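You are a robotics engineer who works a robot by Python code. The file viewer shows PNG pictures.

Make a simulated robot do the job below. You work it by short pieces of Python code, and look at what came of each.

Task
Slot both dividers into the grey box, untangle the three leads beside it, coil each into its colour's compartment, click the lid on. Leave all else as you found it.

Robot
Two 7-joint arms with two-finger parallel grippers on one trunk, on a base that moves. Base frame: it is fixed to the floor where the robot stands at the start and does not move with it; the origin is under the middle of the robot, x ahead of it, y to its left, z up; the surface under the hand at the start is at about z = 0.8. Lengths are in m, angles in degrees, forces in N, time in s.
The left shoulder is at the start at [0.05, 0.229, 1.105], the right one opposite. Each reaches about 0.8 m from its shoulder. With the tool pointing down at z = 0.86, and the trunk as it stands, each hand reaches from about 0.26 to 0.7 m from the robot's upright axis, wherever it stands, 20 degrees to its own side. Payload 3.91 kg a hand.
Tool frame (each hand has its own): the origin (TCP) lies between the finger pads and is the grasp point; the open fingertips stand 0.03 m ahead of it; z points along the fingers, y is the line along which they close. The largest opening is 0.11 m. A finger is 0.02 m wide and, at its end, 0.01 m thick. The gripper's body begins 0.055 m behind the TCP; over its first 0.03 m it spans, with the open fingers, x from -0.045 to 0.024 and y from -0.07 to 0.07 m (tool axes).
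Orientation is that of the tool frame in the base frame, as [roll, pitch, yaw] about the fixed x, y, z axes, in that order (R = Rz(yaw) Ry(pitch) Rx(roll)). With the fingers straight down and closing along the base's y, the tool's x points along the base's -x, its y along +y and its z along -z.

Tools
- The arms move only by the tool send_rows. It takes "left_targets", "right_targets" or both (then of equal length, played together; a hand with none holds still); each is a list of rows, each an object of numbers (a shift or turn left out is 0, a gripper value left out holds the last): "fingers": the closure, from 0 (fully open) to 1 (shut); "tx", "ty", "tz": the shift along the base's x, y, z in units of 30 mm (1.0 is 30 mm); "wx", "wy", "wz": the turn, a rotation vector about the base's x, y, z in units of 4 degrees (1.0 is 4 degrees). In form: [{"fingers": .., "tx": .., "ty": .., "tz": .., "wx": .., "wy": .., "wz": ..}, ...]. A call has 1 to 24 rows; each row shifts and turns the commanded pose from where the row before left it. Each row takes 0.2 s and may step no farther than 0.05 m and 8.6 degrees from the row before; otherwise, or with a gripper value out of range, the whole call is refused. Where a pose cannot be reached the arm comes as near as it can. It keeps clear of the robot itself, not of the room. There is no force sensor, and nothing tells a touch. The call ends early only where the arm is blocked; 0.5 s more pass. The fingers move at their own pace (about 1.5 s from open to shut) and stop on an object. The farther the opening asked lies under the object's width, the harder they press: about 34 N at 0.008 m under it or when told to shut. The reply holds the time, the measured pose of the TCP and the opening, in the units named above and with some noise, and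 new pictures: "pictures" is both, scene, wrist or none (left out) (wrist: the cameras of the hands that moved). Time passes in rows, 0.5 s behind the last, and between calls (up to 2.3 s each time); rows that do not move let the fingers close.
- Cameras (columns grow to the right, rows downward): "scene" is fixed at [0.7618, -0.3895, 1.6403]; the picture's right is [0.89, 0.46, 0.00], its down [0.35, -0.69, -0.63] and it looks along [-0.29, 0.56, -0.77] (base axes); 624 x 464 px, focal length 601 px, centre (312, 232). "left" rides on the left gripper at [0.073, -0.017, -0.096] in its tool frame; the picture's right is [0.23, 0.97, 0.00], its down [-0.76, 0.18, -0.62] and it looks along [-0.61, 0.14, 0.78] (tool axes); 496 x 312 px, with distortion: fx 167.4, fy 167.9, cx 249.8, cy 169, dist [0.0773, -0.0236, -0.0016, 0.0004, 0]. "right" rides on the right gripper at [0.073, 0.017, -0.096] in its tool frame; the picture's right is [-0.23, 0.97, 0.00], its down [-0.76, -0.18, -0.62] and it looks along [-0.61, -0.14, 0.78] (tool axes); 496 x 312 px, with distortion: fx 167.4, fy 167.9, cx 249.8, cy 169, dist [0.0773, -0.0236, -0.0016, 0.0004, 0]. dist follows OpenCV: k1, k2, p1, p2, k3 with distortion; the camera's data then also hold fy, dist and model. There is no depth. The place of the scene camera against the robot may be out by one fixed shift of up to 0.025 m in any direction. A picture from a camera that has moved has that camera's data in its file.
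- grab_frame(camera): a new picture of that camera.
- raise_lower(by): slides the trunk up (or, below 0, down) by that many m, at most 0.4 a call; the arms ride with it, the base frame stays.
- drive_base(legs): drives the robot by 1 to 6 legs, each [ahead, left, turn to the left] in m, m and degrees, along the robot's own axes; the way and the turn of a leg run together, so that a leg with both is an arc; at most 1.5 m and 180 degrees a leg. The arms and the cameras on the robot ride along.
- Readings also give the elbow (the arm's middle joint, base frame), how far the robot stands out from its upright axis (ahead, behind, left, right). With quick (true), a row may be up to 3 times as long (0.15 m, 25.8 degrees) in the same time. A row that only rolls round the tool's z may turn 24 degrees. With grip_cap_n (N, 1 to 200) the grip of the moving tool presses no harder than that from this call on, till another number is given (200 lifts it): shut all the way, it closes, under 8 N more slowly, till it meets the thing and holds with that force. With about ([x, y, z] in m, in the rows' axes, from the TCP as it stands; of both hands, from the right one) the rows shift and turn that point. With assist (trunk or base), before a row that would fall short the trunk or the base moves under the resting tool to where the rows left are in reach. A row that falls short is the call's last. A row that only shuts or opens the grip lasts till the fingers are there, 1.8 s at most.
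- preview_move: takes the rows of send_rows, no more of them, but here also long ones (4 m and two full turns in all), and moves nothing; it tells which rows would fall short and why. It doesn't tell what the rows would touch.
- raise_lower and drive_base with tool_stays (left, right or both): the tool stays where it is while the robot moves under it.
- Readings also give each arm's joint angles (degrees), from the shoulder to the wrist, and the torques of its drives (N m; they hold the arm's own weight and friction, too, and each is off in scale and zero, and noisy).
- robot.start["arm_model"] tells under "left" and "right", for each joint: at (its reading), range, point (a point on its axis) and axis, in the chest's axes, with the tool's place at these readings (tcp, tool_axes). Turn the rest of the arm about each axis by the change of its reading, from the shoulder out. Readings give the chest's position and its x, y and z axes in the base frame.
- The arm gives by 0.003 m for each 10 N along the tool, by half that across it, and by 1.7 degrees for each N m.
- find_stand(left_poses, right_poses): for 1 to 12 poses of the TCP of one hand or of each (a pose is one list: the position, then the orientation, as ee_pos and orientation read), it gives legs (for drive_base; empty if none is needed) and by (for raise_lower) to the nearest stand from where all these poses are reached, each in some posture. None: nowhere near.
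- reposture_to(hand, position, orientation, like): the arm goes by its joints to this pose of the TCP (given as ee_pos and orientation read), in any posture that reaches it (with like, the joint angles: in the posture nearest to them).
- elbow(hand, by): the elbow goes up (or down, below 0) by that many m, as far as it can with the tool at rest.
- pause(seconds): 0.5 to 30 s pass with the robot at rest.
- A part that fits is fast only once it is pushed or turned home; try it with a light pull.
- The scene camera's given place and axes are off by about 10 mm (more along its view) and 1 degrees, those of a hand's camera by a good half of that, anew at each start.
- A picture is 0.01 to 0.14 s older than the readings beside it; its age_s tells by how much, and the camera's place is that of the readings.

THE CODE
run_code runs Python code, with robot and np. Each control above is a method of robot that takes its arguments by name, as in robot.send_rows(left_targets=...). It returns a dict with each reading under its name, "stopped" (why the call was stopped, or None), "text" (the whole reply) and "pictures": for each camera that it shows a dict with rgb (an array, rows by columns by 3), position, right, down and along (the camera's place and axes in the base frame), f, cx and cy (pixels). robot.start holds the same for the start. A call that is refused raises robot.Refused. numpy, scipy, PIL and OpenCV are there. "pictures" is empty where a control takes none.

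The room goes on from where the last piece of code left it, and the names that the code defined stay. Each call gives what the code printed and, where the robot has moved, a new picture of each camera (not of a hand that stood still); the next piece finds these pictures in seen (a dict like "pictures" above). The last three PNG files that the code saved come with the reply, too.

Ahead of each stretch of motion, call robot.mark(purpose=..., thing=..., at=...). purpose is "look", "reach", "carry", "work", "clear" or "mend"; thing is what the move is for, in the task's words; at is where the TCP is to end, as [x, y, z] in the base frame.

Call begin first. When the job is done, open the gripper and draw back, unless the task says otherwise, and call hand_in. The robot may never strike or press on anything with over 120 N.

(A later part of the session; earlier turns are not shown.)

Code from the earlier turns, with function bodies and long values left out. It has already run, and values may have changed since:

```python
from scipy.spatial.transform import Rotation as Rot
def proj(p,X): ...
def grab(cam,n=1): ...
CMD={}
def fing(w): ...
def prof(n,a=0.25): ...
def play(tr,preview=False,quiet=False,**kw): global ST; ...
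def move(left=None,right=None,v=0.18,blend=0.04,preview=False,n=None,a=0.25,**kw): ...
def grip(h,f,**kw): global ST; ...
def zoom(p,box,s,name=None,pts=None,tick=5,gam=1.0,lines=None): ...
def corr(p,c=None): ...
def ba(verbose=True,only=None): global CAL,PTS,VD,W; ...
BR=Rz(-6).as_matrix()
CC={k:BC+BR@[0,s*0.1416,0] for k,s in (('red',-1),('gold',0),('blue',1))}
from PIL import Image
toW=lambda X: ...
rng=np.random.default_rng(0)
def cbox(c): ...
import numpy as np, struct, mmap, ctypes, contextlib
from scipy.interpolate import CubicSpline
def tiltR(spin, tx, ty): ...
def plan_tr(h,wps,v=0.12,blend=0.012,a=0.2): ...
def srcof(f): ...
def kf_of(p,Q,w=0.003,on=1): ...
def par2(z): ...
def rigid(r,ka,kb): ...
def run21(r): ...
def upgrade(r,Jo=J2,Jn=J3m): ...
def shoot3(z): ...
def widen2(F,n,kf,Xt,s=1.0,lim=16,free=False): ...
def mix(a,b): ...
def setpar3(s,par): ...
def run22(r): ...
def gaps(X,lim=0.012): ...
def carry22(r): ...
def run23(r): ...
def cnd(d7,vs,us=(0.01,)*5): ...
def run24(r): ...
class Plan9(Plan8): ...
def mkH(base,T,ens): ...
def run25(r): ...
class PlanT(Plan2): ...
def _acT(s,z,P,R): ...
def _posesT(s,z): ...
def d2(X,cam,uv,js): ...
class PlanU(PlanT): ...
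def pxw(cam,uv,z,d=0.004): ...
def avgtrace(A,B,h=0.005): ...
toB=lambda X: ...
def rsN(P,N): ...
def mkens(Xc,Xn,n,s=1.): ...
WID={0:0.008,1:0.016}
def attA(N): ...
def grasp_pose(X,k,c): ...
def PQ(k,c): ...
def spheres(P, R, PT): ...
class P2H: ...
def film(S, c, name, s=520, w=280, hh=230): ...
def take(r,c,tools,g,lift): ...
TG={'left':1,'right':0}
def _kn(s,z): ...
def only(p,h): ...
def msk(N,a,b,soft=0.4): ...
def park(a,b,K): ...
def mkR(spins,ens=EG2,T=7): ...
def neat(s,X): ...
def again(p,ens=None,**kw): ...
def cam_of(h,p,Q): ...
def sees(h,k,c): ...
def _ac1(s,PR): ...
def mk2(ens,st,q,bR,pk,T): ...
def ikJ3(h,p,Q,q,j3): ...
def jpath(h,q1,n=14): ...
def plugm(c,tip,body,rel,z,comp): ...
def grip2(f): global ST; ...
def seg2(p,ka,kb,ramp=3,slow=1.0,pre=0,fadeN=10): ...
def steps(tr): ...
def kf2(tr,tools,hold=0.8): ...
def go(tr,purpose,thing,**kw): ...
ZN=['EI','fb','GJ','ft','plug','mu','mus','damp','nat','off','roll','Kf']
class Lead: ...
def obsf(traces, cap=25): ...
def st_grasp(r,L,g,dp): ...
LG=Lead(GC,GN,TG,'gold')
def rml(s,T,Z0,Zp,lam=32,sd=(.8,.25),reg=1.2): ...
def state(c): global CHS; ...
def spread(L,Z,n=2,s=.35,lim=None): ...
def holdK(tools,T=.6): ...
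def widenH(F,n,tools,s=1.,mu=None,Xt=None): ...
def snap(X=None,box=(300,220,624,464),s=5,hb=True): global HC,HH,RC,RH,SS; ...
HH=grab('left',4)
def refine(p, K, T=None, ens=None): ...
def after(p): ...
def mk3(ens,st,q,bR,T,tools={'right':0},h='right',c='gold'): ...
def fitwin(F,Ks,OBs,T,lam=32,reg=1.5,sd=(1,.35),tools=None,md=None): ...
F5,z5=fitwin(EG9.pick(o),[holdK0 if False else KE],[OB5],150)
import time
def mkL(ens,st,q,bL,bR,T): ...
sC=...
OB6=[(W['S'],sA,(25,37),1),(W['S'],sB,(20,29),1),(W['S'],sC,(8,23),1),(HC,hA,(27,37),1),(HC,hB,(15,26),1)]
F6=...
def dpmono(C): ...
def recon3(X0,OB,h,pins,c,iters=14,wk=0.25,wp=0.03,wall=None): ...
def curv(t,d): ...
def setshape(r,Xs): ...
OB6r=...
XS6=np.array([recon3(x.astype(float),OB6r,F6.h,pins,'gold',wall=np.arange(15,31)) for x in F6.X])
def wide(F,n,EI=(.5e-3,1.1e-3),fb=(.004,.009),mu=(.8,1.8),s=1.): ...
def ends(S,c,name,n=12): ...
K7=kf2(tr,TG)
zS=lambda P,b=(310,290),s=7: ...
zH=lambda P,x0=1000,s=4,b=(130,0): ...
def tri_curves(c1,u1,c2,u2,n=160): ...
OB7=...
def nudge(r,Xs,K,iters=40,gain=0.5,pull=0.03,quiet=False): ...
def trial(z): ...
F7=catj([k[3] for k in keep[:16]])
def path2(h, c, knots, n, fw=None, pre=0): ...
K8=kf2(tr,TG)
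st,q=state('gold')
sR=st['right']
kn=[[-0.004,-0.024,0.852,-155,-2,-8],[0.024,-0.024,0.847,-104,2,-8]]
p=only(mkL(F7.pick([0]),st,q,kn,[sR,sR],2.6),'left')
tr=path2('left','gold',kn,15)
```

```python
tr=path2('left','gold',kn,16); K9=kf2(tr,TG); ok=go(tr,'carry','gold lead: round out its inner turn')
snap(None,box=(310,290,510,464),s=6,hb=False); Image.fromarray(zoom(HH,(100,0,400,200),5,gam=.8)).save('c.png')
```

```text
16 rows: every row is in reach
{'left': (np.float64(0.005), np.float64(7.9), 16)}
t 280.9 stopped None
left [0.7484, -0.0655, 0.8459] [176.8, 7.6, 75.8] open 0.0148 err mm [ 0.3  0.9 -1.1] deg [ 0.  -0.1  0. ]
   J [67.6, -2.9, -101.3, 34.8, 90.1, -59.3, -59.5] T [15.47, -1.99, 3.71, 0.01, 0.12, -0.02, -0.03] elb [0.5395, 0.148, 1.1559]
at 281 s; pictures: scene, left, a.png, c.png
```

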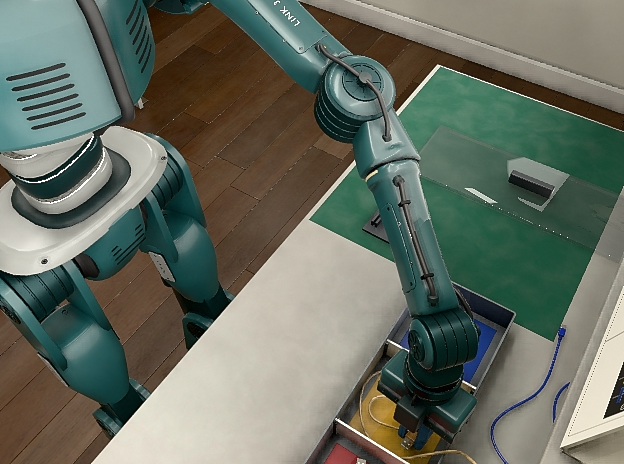

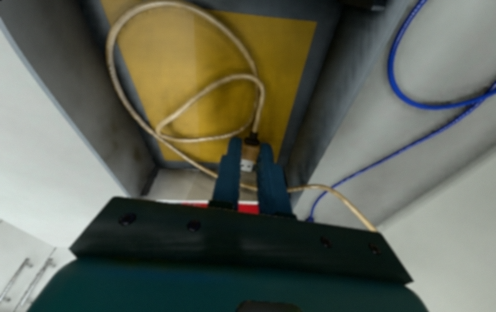

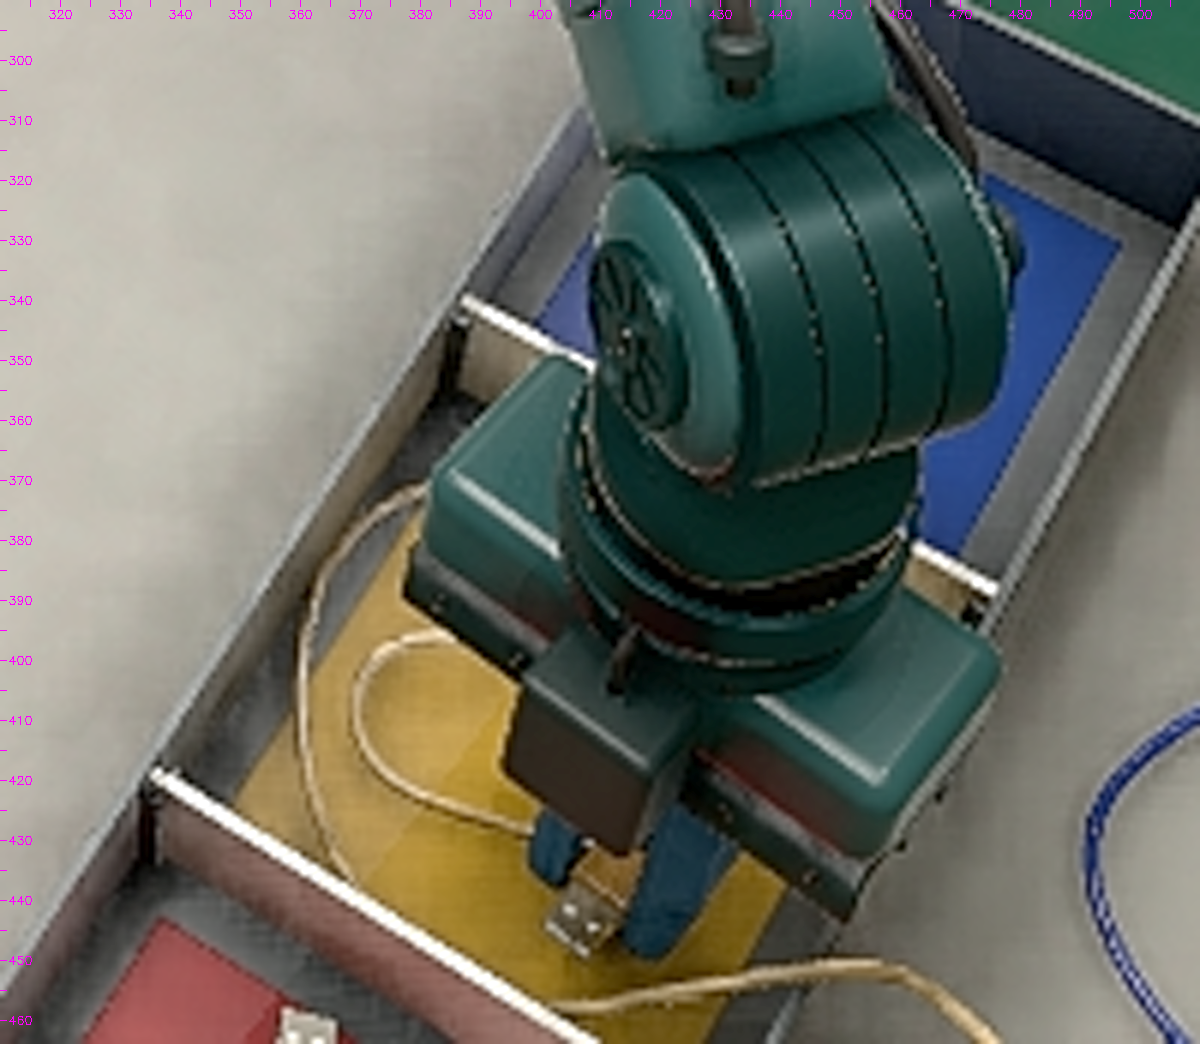

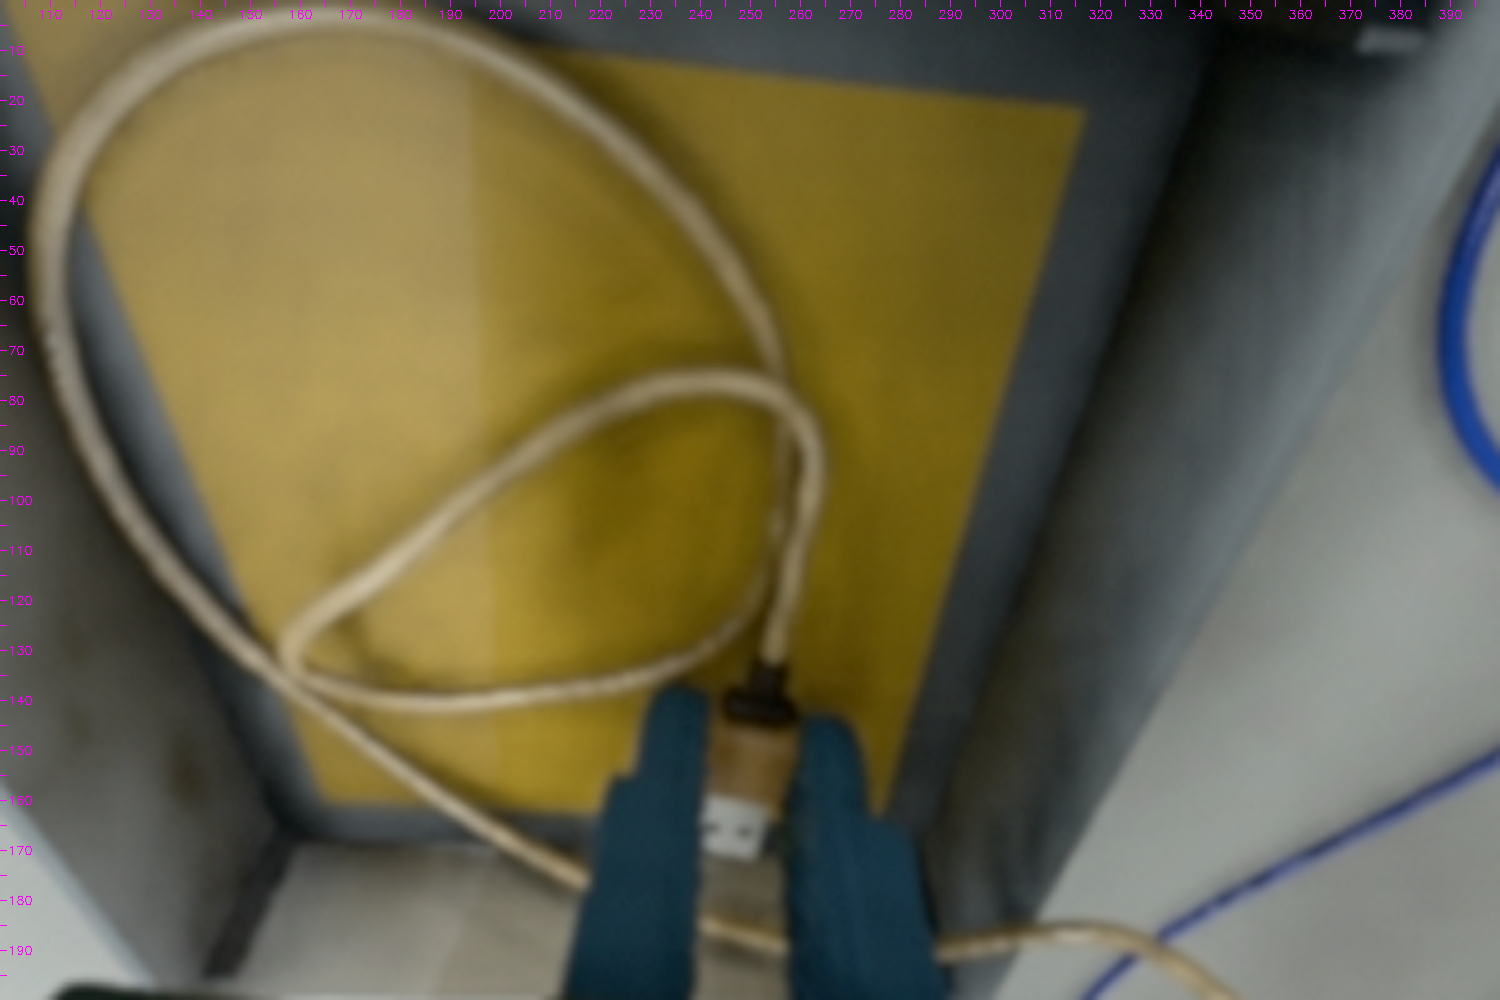

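```python
obsL=[0,0.22,1.06,-90,0,-45]
robot.mark(purpose='clear',thing='gold lead: USB plug',at=(CMD['left'][0]+[0,0,.07]).round(3).tolist())
grip('left',fing(0.025))
tr=path2('left','gold',[[0.022,-0.016,0.92,-103,1,-9],[0.012,0.07,1.0,-97,0,-24],obsL],14)
ok=go(tr,'clear','gold lead: USB plug')
snap(None,box=(310,290,510,464),s=6,hb=False); Image.fromarray(zoom(HH,(100,0,400,200),5,gam=.8)).save('c.png')
```

```text
t 281.5 stopped None
left [0.7482, -0.0657, 0.8457] [176.8, 7.6, 75.7] open 0.0246 err mm [ 0.1  0.7 -1.3] deg [ 0.  -0.1 -0.1]
   J [67.6, -2.9, -101.3, 34.8, 90.1, -59.3, -59.5] T [16.24, -1.43, 3.53, 0.2, 0.02, 0.09, 0.01] elb [0.5395, 0.148, 1.1559]
14 rows: every row is in reach
{'left': (np.float64(0.044), np.float64(6.0), 14)}
t 285.3 stopped None
left [0.7497, 0.1795, 1.0591] [-174.0, 44.7, 92.4] open 0.0246 err mm [ 0.   0.7 -0.9] deg [-0.   0.  -0.1]
   J [74.0, 52.4, -79.9, 72.4, 126.0, -72.4, -73.9] T [13.45, 1.49, 6.69, 0.54, 0.72, -0.01, 0.02] elb [0.4867, 0.4243, 1.2233]
at 286 s; pictures: scene, left, a.png, c.png
```

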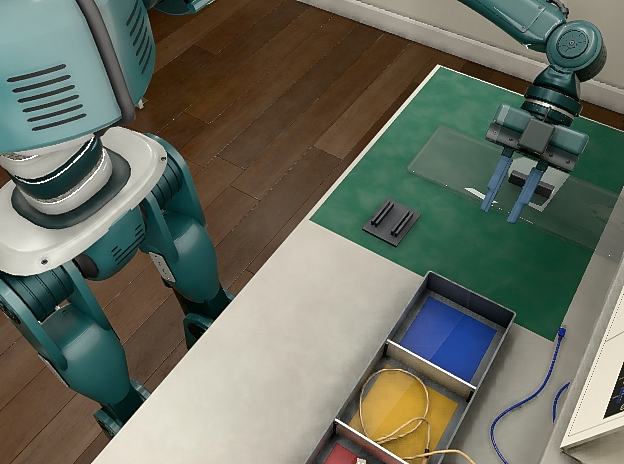

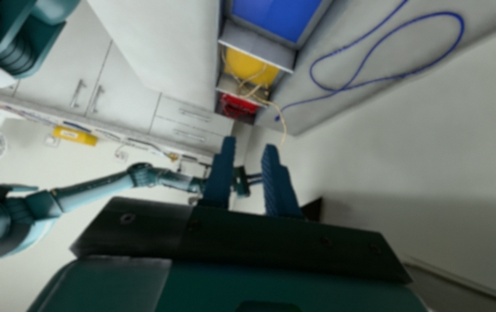

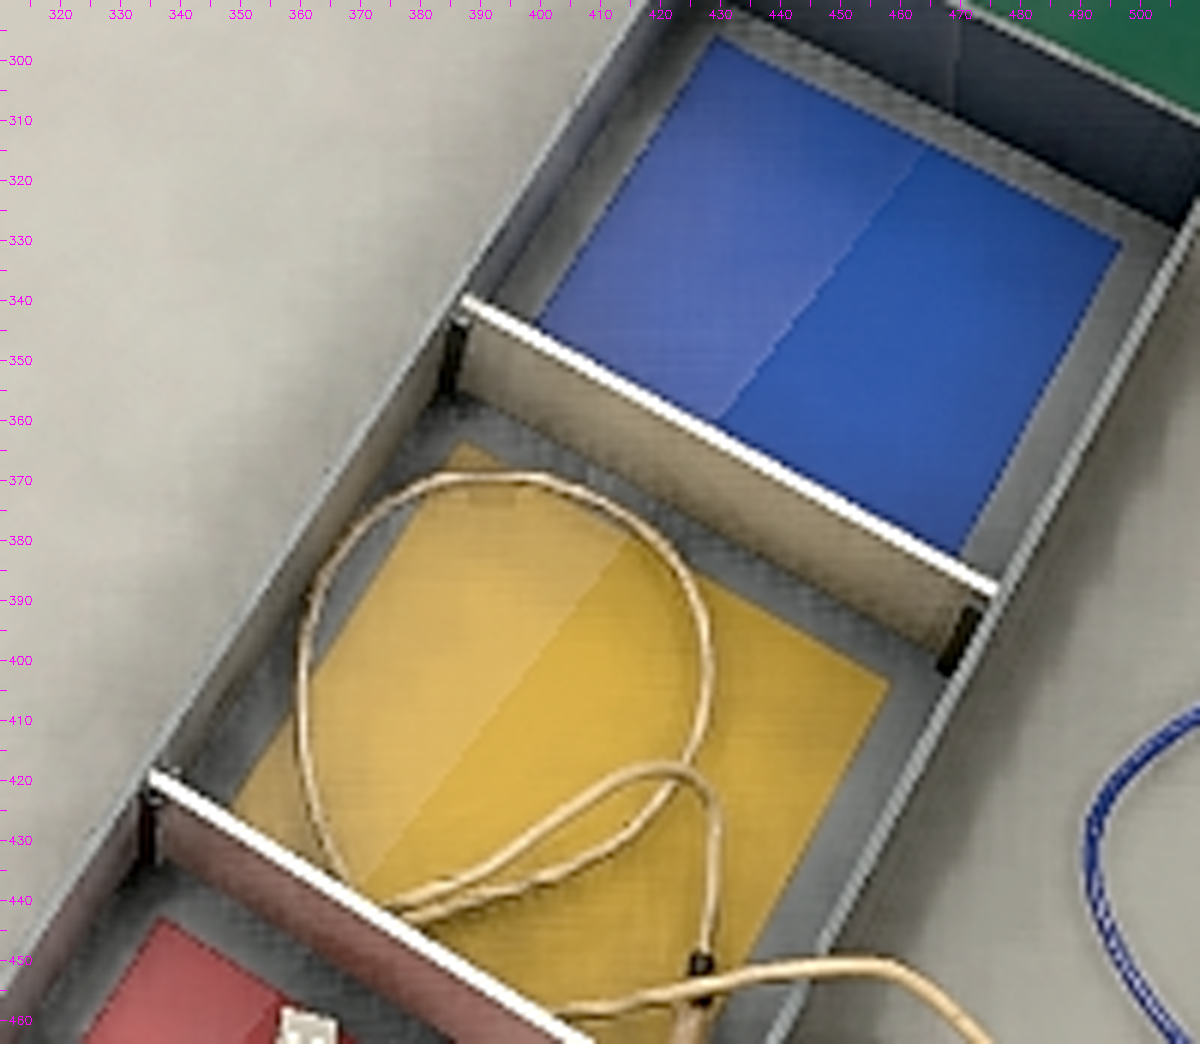

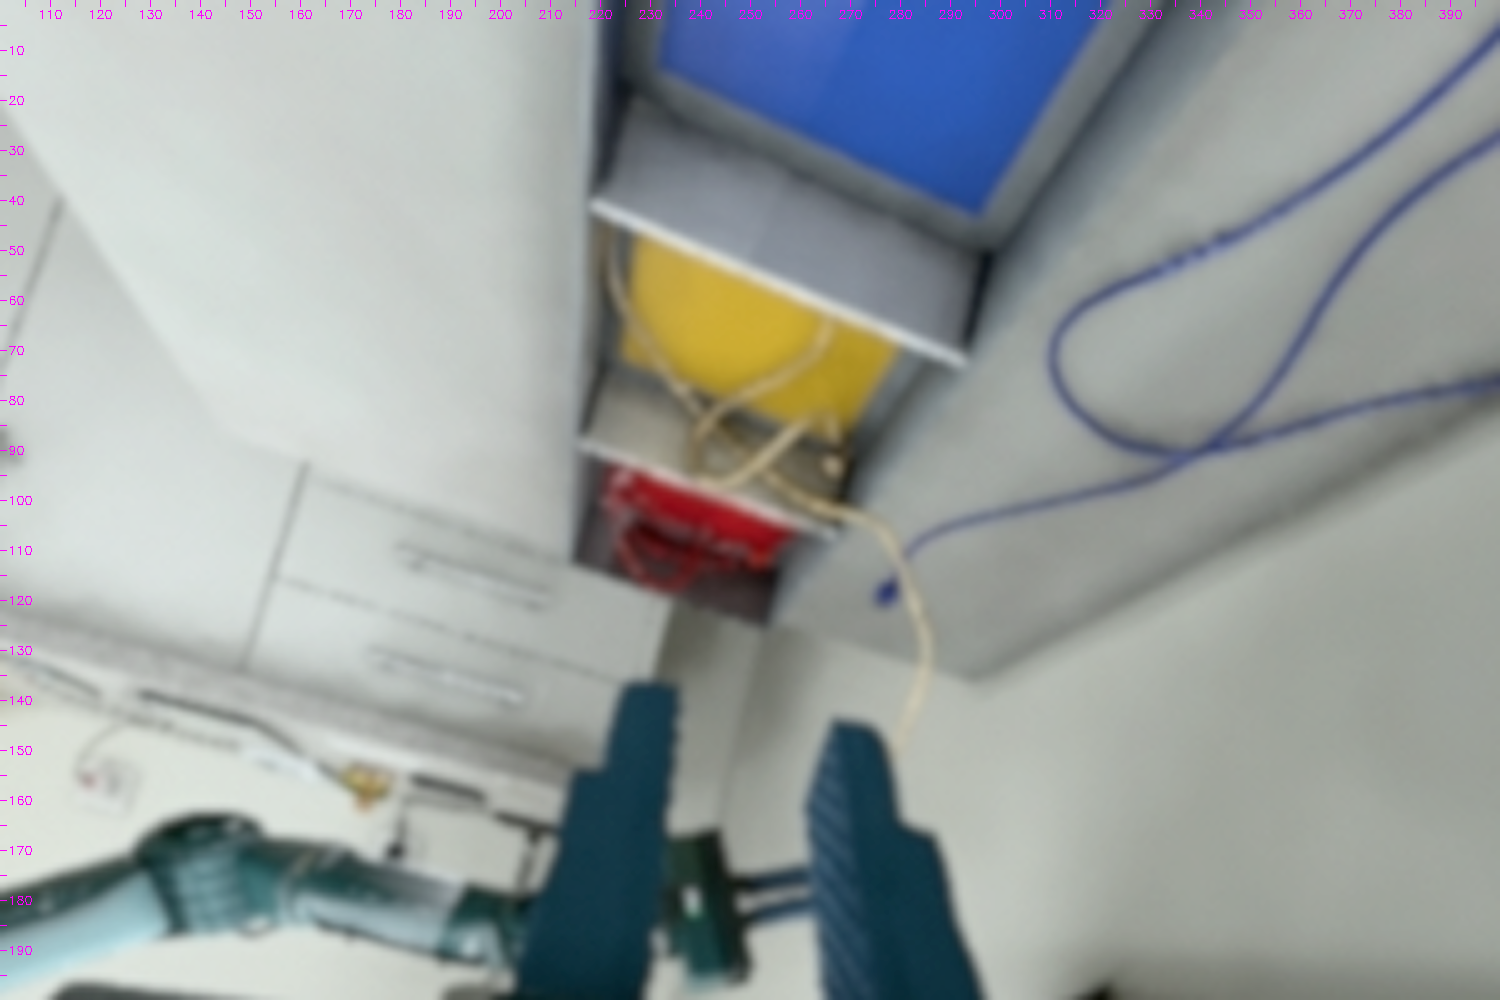

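```python
HH=grab('left',6); HC=corr(HH); SS=grab('scene',4)
Image.fromarray(zoom(HH,(205,35,300,160),12,gam=.8)).save('c.png'); Image.fromarray(zoom(SS,(340,355,490,464),10,gam=.8)).save('a.png')
```

```text
at 286 s; pictures: c.png, a.png
```

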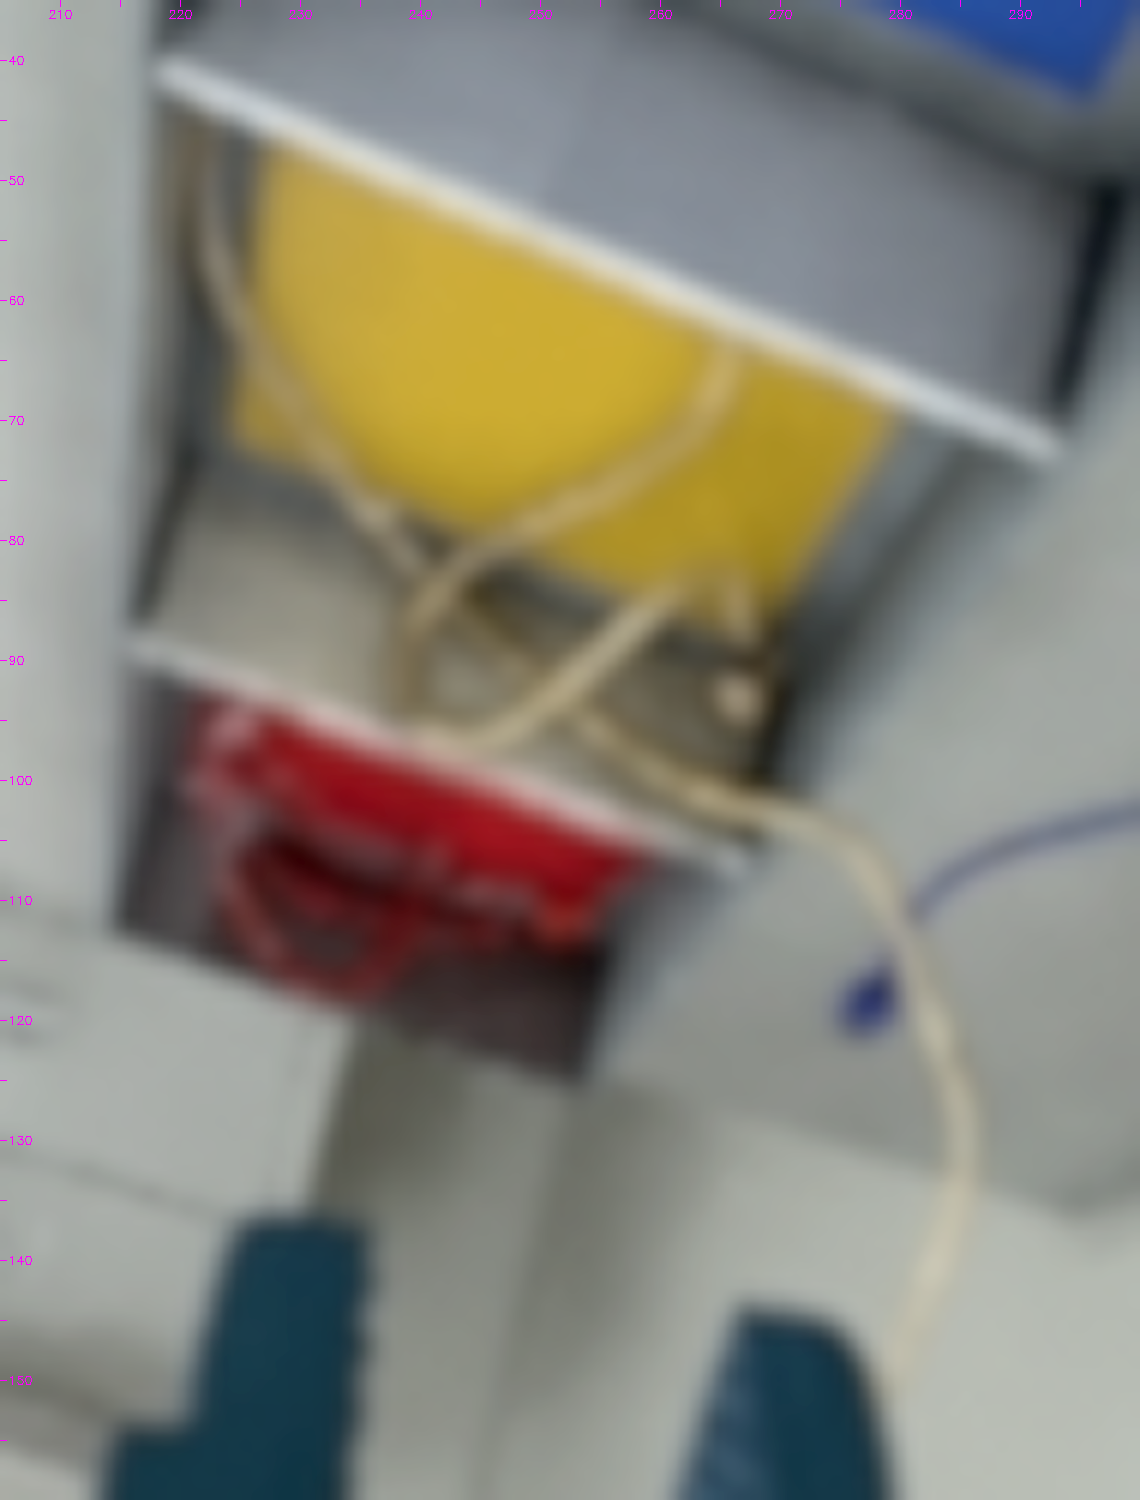

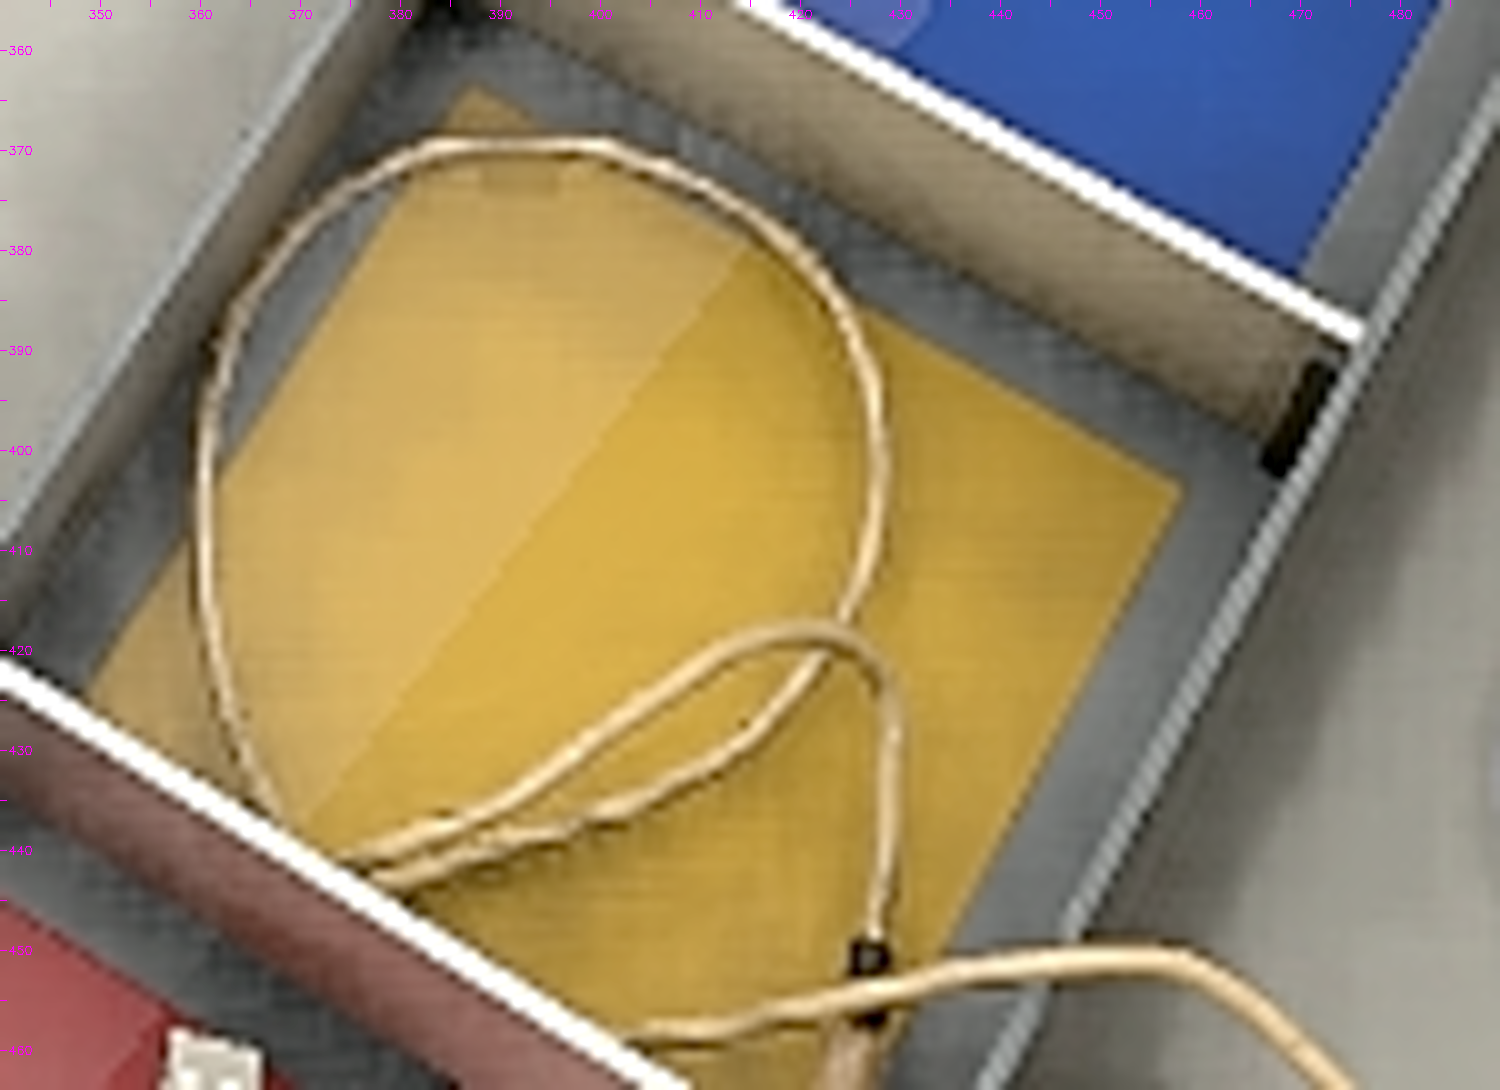

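```python
Ls={k:v for k,v in globals().items() if isinstance(v,Lead)}; print(list(Ls))
for k,v in Ls.items():
    X=toB(v.Xc); Xn=toB(v.Xn); t=np.diff(X,axis=0); a=np.degrees(np.unwrap(np.arctan2(t[:,1],t[:,0]))); tn=np.diff(Xn,axis=0); an=np.degrees(np.unwrap(np.arctan2(tn[:,1],tn[:,0]))); print(k,v.c,v.N,len(v.H),'\n lie',a.round(),'\n nat',an.round())
for F in (F5,F7):
    O=curv(F.n('t')[:,:37].astype(float),F.n('d')[:,:37].astype(float)); print(np.degrees(O[...,2].sum(1)).round()[:8],np.degrees((O-F.n('Oi')[:,:36])[...,2].sum(1)).round()[:8])
print(np.degrees(curv(F5.n('t')[:1,:37].astype(float),F5.n('d')[:1,:37].astype(float)))[0].T.round()); print(np.degrees(F5.n('Oi')[0,:36]).T.round())
```

```text
['LG']
LG gold 37 5 
 lie [ 84.  87.  77.  62.  49.  45.  51.  61.  81. 117. 149. 192. 248. 271. 266. 245. 223. 198. 176. 152. 121.  85.  63.  48.  34.  24.  22.  25.  29.  38.  49.  62.  80. 100. 111. 112. 113.] 
 nat [ 84.  88.  79.  62.  50.  46.  49.  57.  77. 108. 141. 182. 240. 267. 263. 244. 220. 197. 176. 157. 132. 104.  84.  70.  59.  50.  42.  37.  34.  36.  40.  48.  58.  74.  88.  93.  89.]
[18. 10. 17. 19. 16. 26. 13. 14.] [78. 55. 83. 41. 27. 31. -8. 51.]
[34. 46. 57. 47. 25. 17. 32. 23.] [ 65.  51.  10.  92.  -4.  36. -89. -20.]
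[[  6.   9.  -3.  -4.  -1.   1.   2.   8.  14.  13.  17.  35.  19.  -8. -19. -20. -21. -15. -16. -23. -26. -34. -33. -33. -31. -27. -21. -13.  -4.   3.   8.  12.  13.   1.  -7.  -4.]
 [ -0.  -4.  -3.  -2.  -1.   1.   1.   2.   4.   6.   7.   5.   0.   1.   2.  -1.   6.  -1.  -1.   1.   1.   2.   5.   6.  10.  13.  13.  13.  13.  14.   4.  -4.  -5.  -6.  -7.  -1.]
 [  4.   4.   4.   4.   3.   3.   3.   3.   3.   2.   1.  -0.  -1.  -1.  -2.   0.  -2.  -2.  -1.   2.   3.   4.   2.   2.   1.   1.   1.   1.  -0.  -1.  -3.  -5.  -6.  -6.  -6.  -0.]]
[[  5.  -3.  -8.  -2.   6.  12.  16.  26.  34.  32.  34.  46.  21.  -4. -16. -23. -24. -21. -15. -17. -19. -14. -12. -12. -13. -12.  -9.  -6.  -2.   1.   4.   8.  13.  10.  -1. -10.]
 [  1.   1.   1.   1.   1.   2.   1.   0.  -0.  -1.  -0.  -1.  -1.  -2.  -2.  -2.  -2.  -1.  -0.  -0.  -1.  -2.  -2.  -3.  -3.  -3.  -4.  -4.  -4.  -4.  -4.  -3.  -3.  -2.  -2.  -1.]
 [ -2.  -2.  -2.  -2.  -2.  -2.  -2.  -2.  -2.  -2.  -2.  -2.  -2.  -2.  -2.  -2.  -2.  -2.  -2.  -2.  -2.  -2.  -2.  -2.  -2.  -2.  -2.  -2.  -2.  -2.  -2.  -2.  -2.  -2.  -2.  -2.]]
at 286 s; pictures: none, as the robot has not moved
```

```python
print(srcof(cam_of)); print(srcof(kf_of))
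def cam_kf(h,k):
    R=np.array(k[3:12],float).reshape(3,3).T; return toW(np.array(k[:3],float)+[0,0,KZ]),Rot.from_matrix(BR@R)
kk=kf_of(CMD['right'][0],CMD['right'][1],.008,1); KZ=toB(CMD['right'][0])[2]-kk[2]; print(KZ,cam_kf('right',kk)[0]-CMD['right'][0],(cam_kf('right',kk)[1]*CMD['right'][1].inv()).magnitude())
```

```text
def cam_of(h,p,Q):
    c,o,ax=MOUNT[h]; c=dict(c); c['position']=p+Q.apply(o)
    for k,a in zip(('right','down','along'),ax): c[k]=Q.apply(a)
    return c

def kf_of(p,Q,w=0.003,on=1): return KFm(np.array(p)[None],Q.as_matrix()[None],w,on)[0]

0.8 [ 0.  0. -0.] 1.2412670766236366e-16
at 286 s; pictures: none, as the robot has not moved
```

```python
C8=cam_of('left',*cam_kf('left',K8[1][-1])); C9=cam_of('left',*cam_kf('left',K9[1][-1]))
z6=lambda P:zS(P,(310,290),6); z5=lambda P:zH(P,0,5,(100,0))
OB8=[(W['S'],z6([(500,740),(545,790),(590,838),(625,840),(635,795),(605,725),(545,665)]),(29,36),1),(W['S'],z6([(390,740),(430,795),(520,830),(660,815),(705,760),(716,680),(695,600),(650,542)]),(22,31),1),(W['S'],sC[1:],(8,23),.5),
     (C8,z5([(775,660),(795,570),(815,470),(795,410),(740,392),(670,425),(625,500),(610,600),(630,710)]),(29,36),1),(C8,z5([(830,620),(800,470),(680,365),(570,355),(440,390),(365,470),(340,600),(370,720),(450,805),(580,855)]),(20,31),1)]
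OB9=[(W['S'],z6([(525,830),(450,810),(380,775),(355,715),(380,655),(440,635)]),(26,34),1),(W['S'],sC[1:],(8,23),.5),
     (C9,z5([(775,660),(795,560),(815,460),(785,400),(710,380),(600,410),(480,490),(370,580),(290,650)]),(29,36),1),(C9,z5([(340,690),(440,702),(580,688),(700,655),(765,580),(780,440),(760,310),(690,195),(560,90),(400,25),(280,15),(130,90),(55,220),(65,390),(130,530),(240,640)]),(18,31),1)]
z10=lambda P:zS(P,(340,355),10); z12=lambda P:zH(P,0,12,(205,35))
sU=z10([(850,1080),(868,960),(885,850),(895,730),(865,660),(810,630),(720,660),(610,735),(510,805),(420,835),(350,865)]); sV=z10([(390,885),(500,845),(620,815),(730,750),(810,670),(860,580),(882,460),(860,350),(790,245),(680,175),(560,145),(440,148),(310,215),(225,350),(205,520),(225,700),(275,810)]); sW=z10([(640,1035),(740,1015),(880,985),(1020,965),(1160,958),(1250,990),(1340,1075)])
hU=z12([(735,695),(745,630),(725,565),(690,585),(630,630),(560,695),(490,742),(430,735)]); hV=z12([(405,690),(420,610),(480,555),(580,505),(680,450),(730,360)]); hW=z12([(200,170),(215,280),(280,400),(380,520),(480,620),(590,720),(690,790),(800,820),(880,870),(930,1000),(965,1150),(940,1280),(900,1390)])
OB10=[(W['S'],sU,(28,37),1),(W['S'],sV,(16,31),1),(W['S'],sW,(8,17),1),(HC,hU,(29,37),1),(HC,hV,(24,32),1),(HC,hW,(3,22),1)]
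def relK(K,k):
    K=[np.repeat(a[-1:],26,0).copy() for a in K]; a=K[k]; a[:,12]=np.interp(range(26),[0,4],[WID[k],WID[k]+.01]); a[:,:3]-=a[:,9:12]*np.interp(range(26),[10,20],[0,0.09])[:,None]; return K
K10=relK(K9,1); K70=[a[:1].repeat(5,0) for a in K7]
def trial(lp,tw,rec=None):
    n=len(lp); r=F6.pick(np.arange(n)%6); par=r.par.copy(); par[:,[0,1,2,3,4,8]]=np.exp(lp); par[:,2]=np.minimum(par[:,2],.0105); r.setpar(par); r.n('off')[:,-2:]=0.2
    r.n('Oi')[:,:36,2]+=tw[:,None]; r.n('O0')[:,:36,2]+=tw[:,None]
    r=nudge(r,XS6[np.arange(n)%6],K70,iters=8,gain=.4,quiet=True); e=[obsf(OB6)(r.X)]
    for K,ob in ((K7,OB7),(K8,OB8),(K9,OB9),(K10,OB10)):
        if K is K10: r.free(1)
        r.run(*K); e.append(obsf(ob)(r.X))
        if rec is not None: rec.append(r.X.copy())
    return r,np.nan_to_num(np.array(e).T,nan=99)
t0=time.time(); n=2400
lo=np.log([.01e-3,.002,.6e-3,.01e-3,.0002,.6]); hi=np.log([.6e-3,.025,.0105,1e-3,.02,2.5]); lp=rng.uniform(lo,hi,(n,6)); tw=rng.uniform(-.06,.06,n)
rT,eT=trial(lp,tw); print(time.time()-t0); f=eT.sum(1); o=np.argsort(f)[:25]
print(np.c_[np.exp(lp[o])*[1e3,1e3,1e3,1e3,1e3,1],tw[o],eT[o]].round(2))
```

```text
65.37813830375671
[[ 0.01  3.15  8.49  0.13  0.8   1.42  0.04  2.76  5.15  6.65  5.92  8.1 ]
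 [ 0.07  3.8   7.62  0.09  1.74  1.41 -0.01  3.28  5.95  6.69  4.47  8.44]
 [ 0.01  3.29 10.19  0.05  1.83  0.76 -0.01  3.34  5.72  7.11  6.41  6.95]
 [ 0.01  3.44  7.27  0.19  1.64  1.14  0.03  3.52  5.94  6.08  6.76  7.25]
 [ 0.05  3.34 10.26  0.04  2.05  0.99 -0.01  3.33  6.05  7.38  5.64  7.21]
 [ 0.02  2.51  8.87  0.07  1.25  0.97 -0.03  2.81  4.9   8.36  6.38  7.17]
 [ 0.07  3.95  1.74  0.07  0.53  1.26  0.04  2.8   5.08  6.52  7.39  8.22]
 [ 0.05  2.83  6.26  0.06  1.49  1.13  0.01  2.88  5.78  5.91  7.9   7.65]
 [ 0.03  2.61  9.2   0.17  0.87  1.37 -0.04  3.74  6.12  5.79  6.52  8.02]
 [ 0.02  2.34  7.88  0.02  1.33  1.39 -0.05  4.67  6.08  5.66  6.37  7.65]
 [ 0.02  3.12  9.69  0.16  0.39  1.4   0.01  2.78  4.93  7.7   7.78  7.35]
 [ 0.01  5.08 10.35  0.05  1.47  1.54  0.05  2.69  5.94  7.17  7.21  7.82]
 [ 0.02  4.22  4.07  0.06  6.68  0.88  0.04  2.72  5.88  7.66  7.26  7.39]
 [ 0.02  4.14  1.92  0.06  1.45  0.72  0.06  2.9   6.81  7.71  6.78  7.1 ]
 [ 0.02  2.76  1.37  0.06  0.25  0.72  0.05  3.51  5.78  6.18  6.71  9.15]
 [ 0.02  2.38  4.13  0.01  1.17  0.67 -0.06  4.06  5.42  6.07  7.81  8.19]
 [ 0.13  3.77  0.75  0.05  0.47  0.74  0.03  2.94  6.2   7.62  6.66  8.14]
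 [ 0.02  5.04  2.25  0.08  1.5   1.1  -0.05  3.66  6.76  7.63  7.19  6.38]
 [ 0.06  3.45  7.51  0.02  0.7   1.74 -0.03  3.03  6.33  6.56  7.41  8.36]
 [ 0.05  3.8   1.69  0.04  2.27  0.69 -0.02  3.4   5.95  7.65  7.66  7.09]
 [ 0.03  4.62  4.98  0.06  0.57  1.08 -0.05  3.15  5.61  6.81  7.64  8.63]
 [ 0.02 16.52  3.08  0.02  2.76  1.27 -0.01  2.54  8.45  5.06  8.14  7.67]
 [ 0.02  3.61  2.43  0.05  8.15  1.33 -0.    4.18  6.64  6.15  6.34  8.65]
 [ 0.4  21.66  1.03  0.49  3.3   1.25  0.01  3.23  8.76  5.38  5.62  8.97]
 [ 0.01  6.06  1.44  0.08  0.23  0.93  0.02  2.81  6.78  6.62  6.94  8.86]]
at 286 s; pictures: none, as the robot has not moved
```

```python
print(ZN,LG.zm,LG.zs,[w for _,o,w in LG.H])
zm0,zs0=LG.zm.copy(),LG.zs.copy()
r,Z,e=LG.fit(25,lam=64,keep=6)
LG.zm=np.array([.08e-3,.014,.1e-3,.01,.4,1.2,1,9,.9,.3,1,1.2e-3]); LG.zs=zs0.copy(); LG.zs[[0,1,2,3,11]]=[.6,.35,.7,.7,.4]
rB,ZB,eB=LG.fit(35,lam=64,keep=6)
LG.zm=np.array([.08e-3,.005,.1e-3,.003,.4,1.2,1,9,.9,.3,1,7e-3]); LG.zs[11]=.15
rA,ZA,eA=LG.fit(25,lam=64,keep=6)
LG.zm,LG.zs=zm0,zs0
```

```text
['EI', 'fb', 'GJ', 'ft', 'plug', 'mu', 'mus', 'damp', 'nat', 'off', 'roll', 'Kf'] [0.    0.011 0.001 0.016 0.4   0.65  1.    9.    1.2   0.4   1.    0.011] [0.5  0.45 0.5  0.55 0.35 0.25 0.3  0.35 0.25 0.6  0.6  0.  ] [0.4, 1, 1.5, 1.5, 1.5]
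it 11 err [ 2.5  3.6 12.4  4.3  6.3] median [ 2.8  3.5 12.3  5.2  7. ]
{'EI': 1.301, 'fb': 0.0032, 'GJ': 0.9592, 'ft': 0.0209, 'plug': 0.404, 'mu': 0.8122, 'mus': 0.9493, 'damp': 9.3556, 'nat': 0.9923, 'off': 0.2981, 'roll': 0.9744, 'Kf': 0.0105}
it 16 err [3.7 8.  8.5 6.  5.9] median [3.7 8.  9.5 6.2 8.4]
{'EI': 0.2518, 'fb': 0.0215, 'GJ': 0.1835, 'ft': 0.0157, 'plug': 0.4867, 'mu': 1.0532, 'mus': 0.9053, 'damp': 8.2665, 'nat': 0.9254, 'off': 0.2591, 'roll': 0.9359, 'Kf': 0.0012}
it 13 err [3.8 6.  9.8 3.3 6.5] median [3.7 4.9 9.5 3.9 7.3]
{'EI': 0.8236, 'fb': 0.0034, 'GJ': 0.0729, 'ft': 0.0187, 'plug': 0.4559, 'mu': 1.6931, 'mus': 1.1457, 'damp': 9.2367, 'nat': 1.0822, 'off': 0.2968, 'roll': 2.2226, 'Kf': 0.0069}
at 286 s; pictures: none, as the robot has not moved
```

```python
c0=cbox('gold')*[1,1,0]
pts=np.array([[-0.019,0.061,.805],[0.005,0.052,.805],[0.022,0.033,.805],[0.028,0.008,.805],[0.02,-0.017,.805],[0.003,-0.036,.808],[-0.01,-0.052,.82],[-0.005,-0.055,.838],[0.012,-0.04,.838],[0.028,-0.02,.825],[0.045,-0.008,.812],[0.055,-0.028,.808],[0.058,-0.05,.807],[0.058,-0.068,.807]])+c0
X0=np.vstack([XS6[0][:24],pts]); print(X0.shape)
OB10r=OB10+[OB6r[-1]]
X10=recon3(X0,OB10r,F6.h,[0,1],'gold',wall=np.arange(15,38),wk=.12,wp=.02,iters=20); X10=recon3(X10,OB10r,F6.h,[0,1],'gold',wall=np.arange(15,38),wk=.12,wp=.02,iters=10)
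print(obsf(OB10r)(X10[None]),np.c_[np.arange(38),X10-c0].round(3))
Image.fromarray(zoom(HH,(205,35,300,160),8,gam=.8,lines=[proj(HC,toW(X10))])).save('c.png'); Image.fromarray(zoom(SS,(340,355,490,464),7,gam=.8,lines=[proj(W['S'],toW(X10))])).save('a.png')
print(robot.start['arm_model']['right'].keys() if isinstance(robot.start['arm_model']['right'],dict) else '', [j['range'] for j in robot.start['arm_model']['right']['joints']] if 'joints' in robot.start['arm_model']['right'] else '')
```

```text
(38, 3)
[2.027] [[ 0.     0.182 -0.264  1.004]
 [ 1.     0.177 -0.24   0.997]
 [ 2.     0.165 -0.217  0.993]
 [ 3.     0.154 -0.196  0.986]
 [ 4.     0.15  -0.176  0.971]
 [ 5.     0.154 -0.161  0.95 ]
 [ 6.     0.158 -0.149  0.928]
 [ 7.     0.156 -0.132  0.909]
 [ 8.     0.15  -0.112  0.895]
 [ 9.     0.14  -0.091  0.884]
 [10.     0.125 -0.071  0.877]
 [11.     0.111 -0.05   0.872]
 [12.     0.098 -0.029  0.866]
 [13.     0.076 -0.031  0.854]
 [14.     0.055 -0.044  0.846]
 [15.     0.037 -0.058  0.836]
 [16.     0.016 -0.065  0.823]
 [17.    -0.008 -0.063  0.815]
 [18.    -0.031 -0.052  0.809]
 [19.    -0.05  -0.035  0.807]
 [20.    -0.063 -0.013  0.808]
 [21.    -0.067  0.012  0.808]
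 [22.    -0.062  0.037  0.806]
 [23.    -0.043  0.054  0.805]
 [24.    -0.018  0.059  0.808]
 [25.     0.006  0.051  0.811]
 [26.     0.021  0.03   0.81 ]
 [27.     0.025  0.005  0.807]
 [28.     0.018 -0.019  0.807]
 [29.     0.003 -0.04   0.809]
 [30.    -0.012 -0.058  0.82 ]
 [31.    -0.005 -0.057  0.845]
 [32.     0.011 -0.037  0.847]
 [33.     0.02  -0.013  0.842]
 [34.     0.038 -0.006  0.825]
 [35.     0.048 -0.025  0.811]
 [36.     0.053 -0.049  0.805]
 [37.     0.054 -0.067  0.824]]
dict_keys(['at', 'range', 'point', 'axis', 'slides', 'tcp', 'tool_axes'])
at 286 s; pictures: c.png, a.png
```

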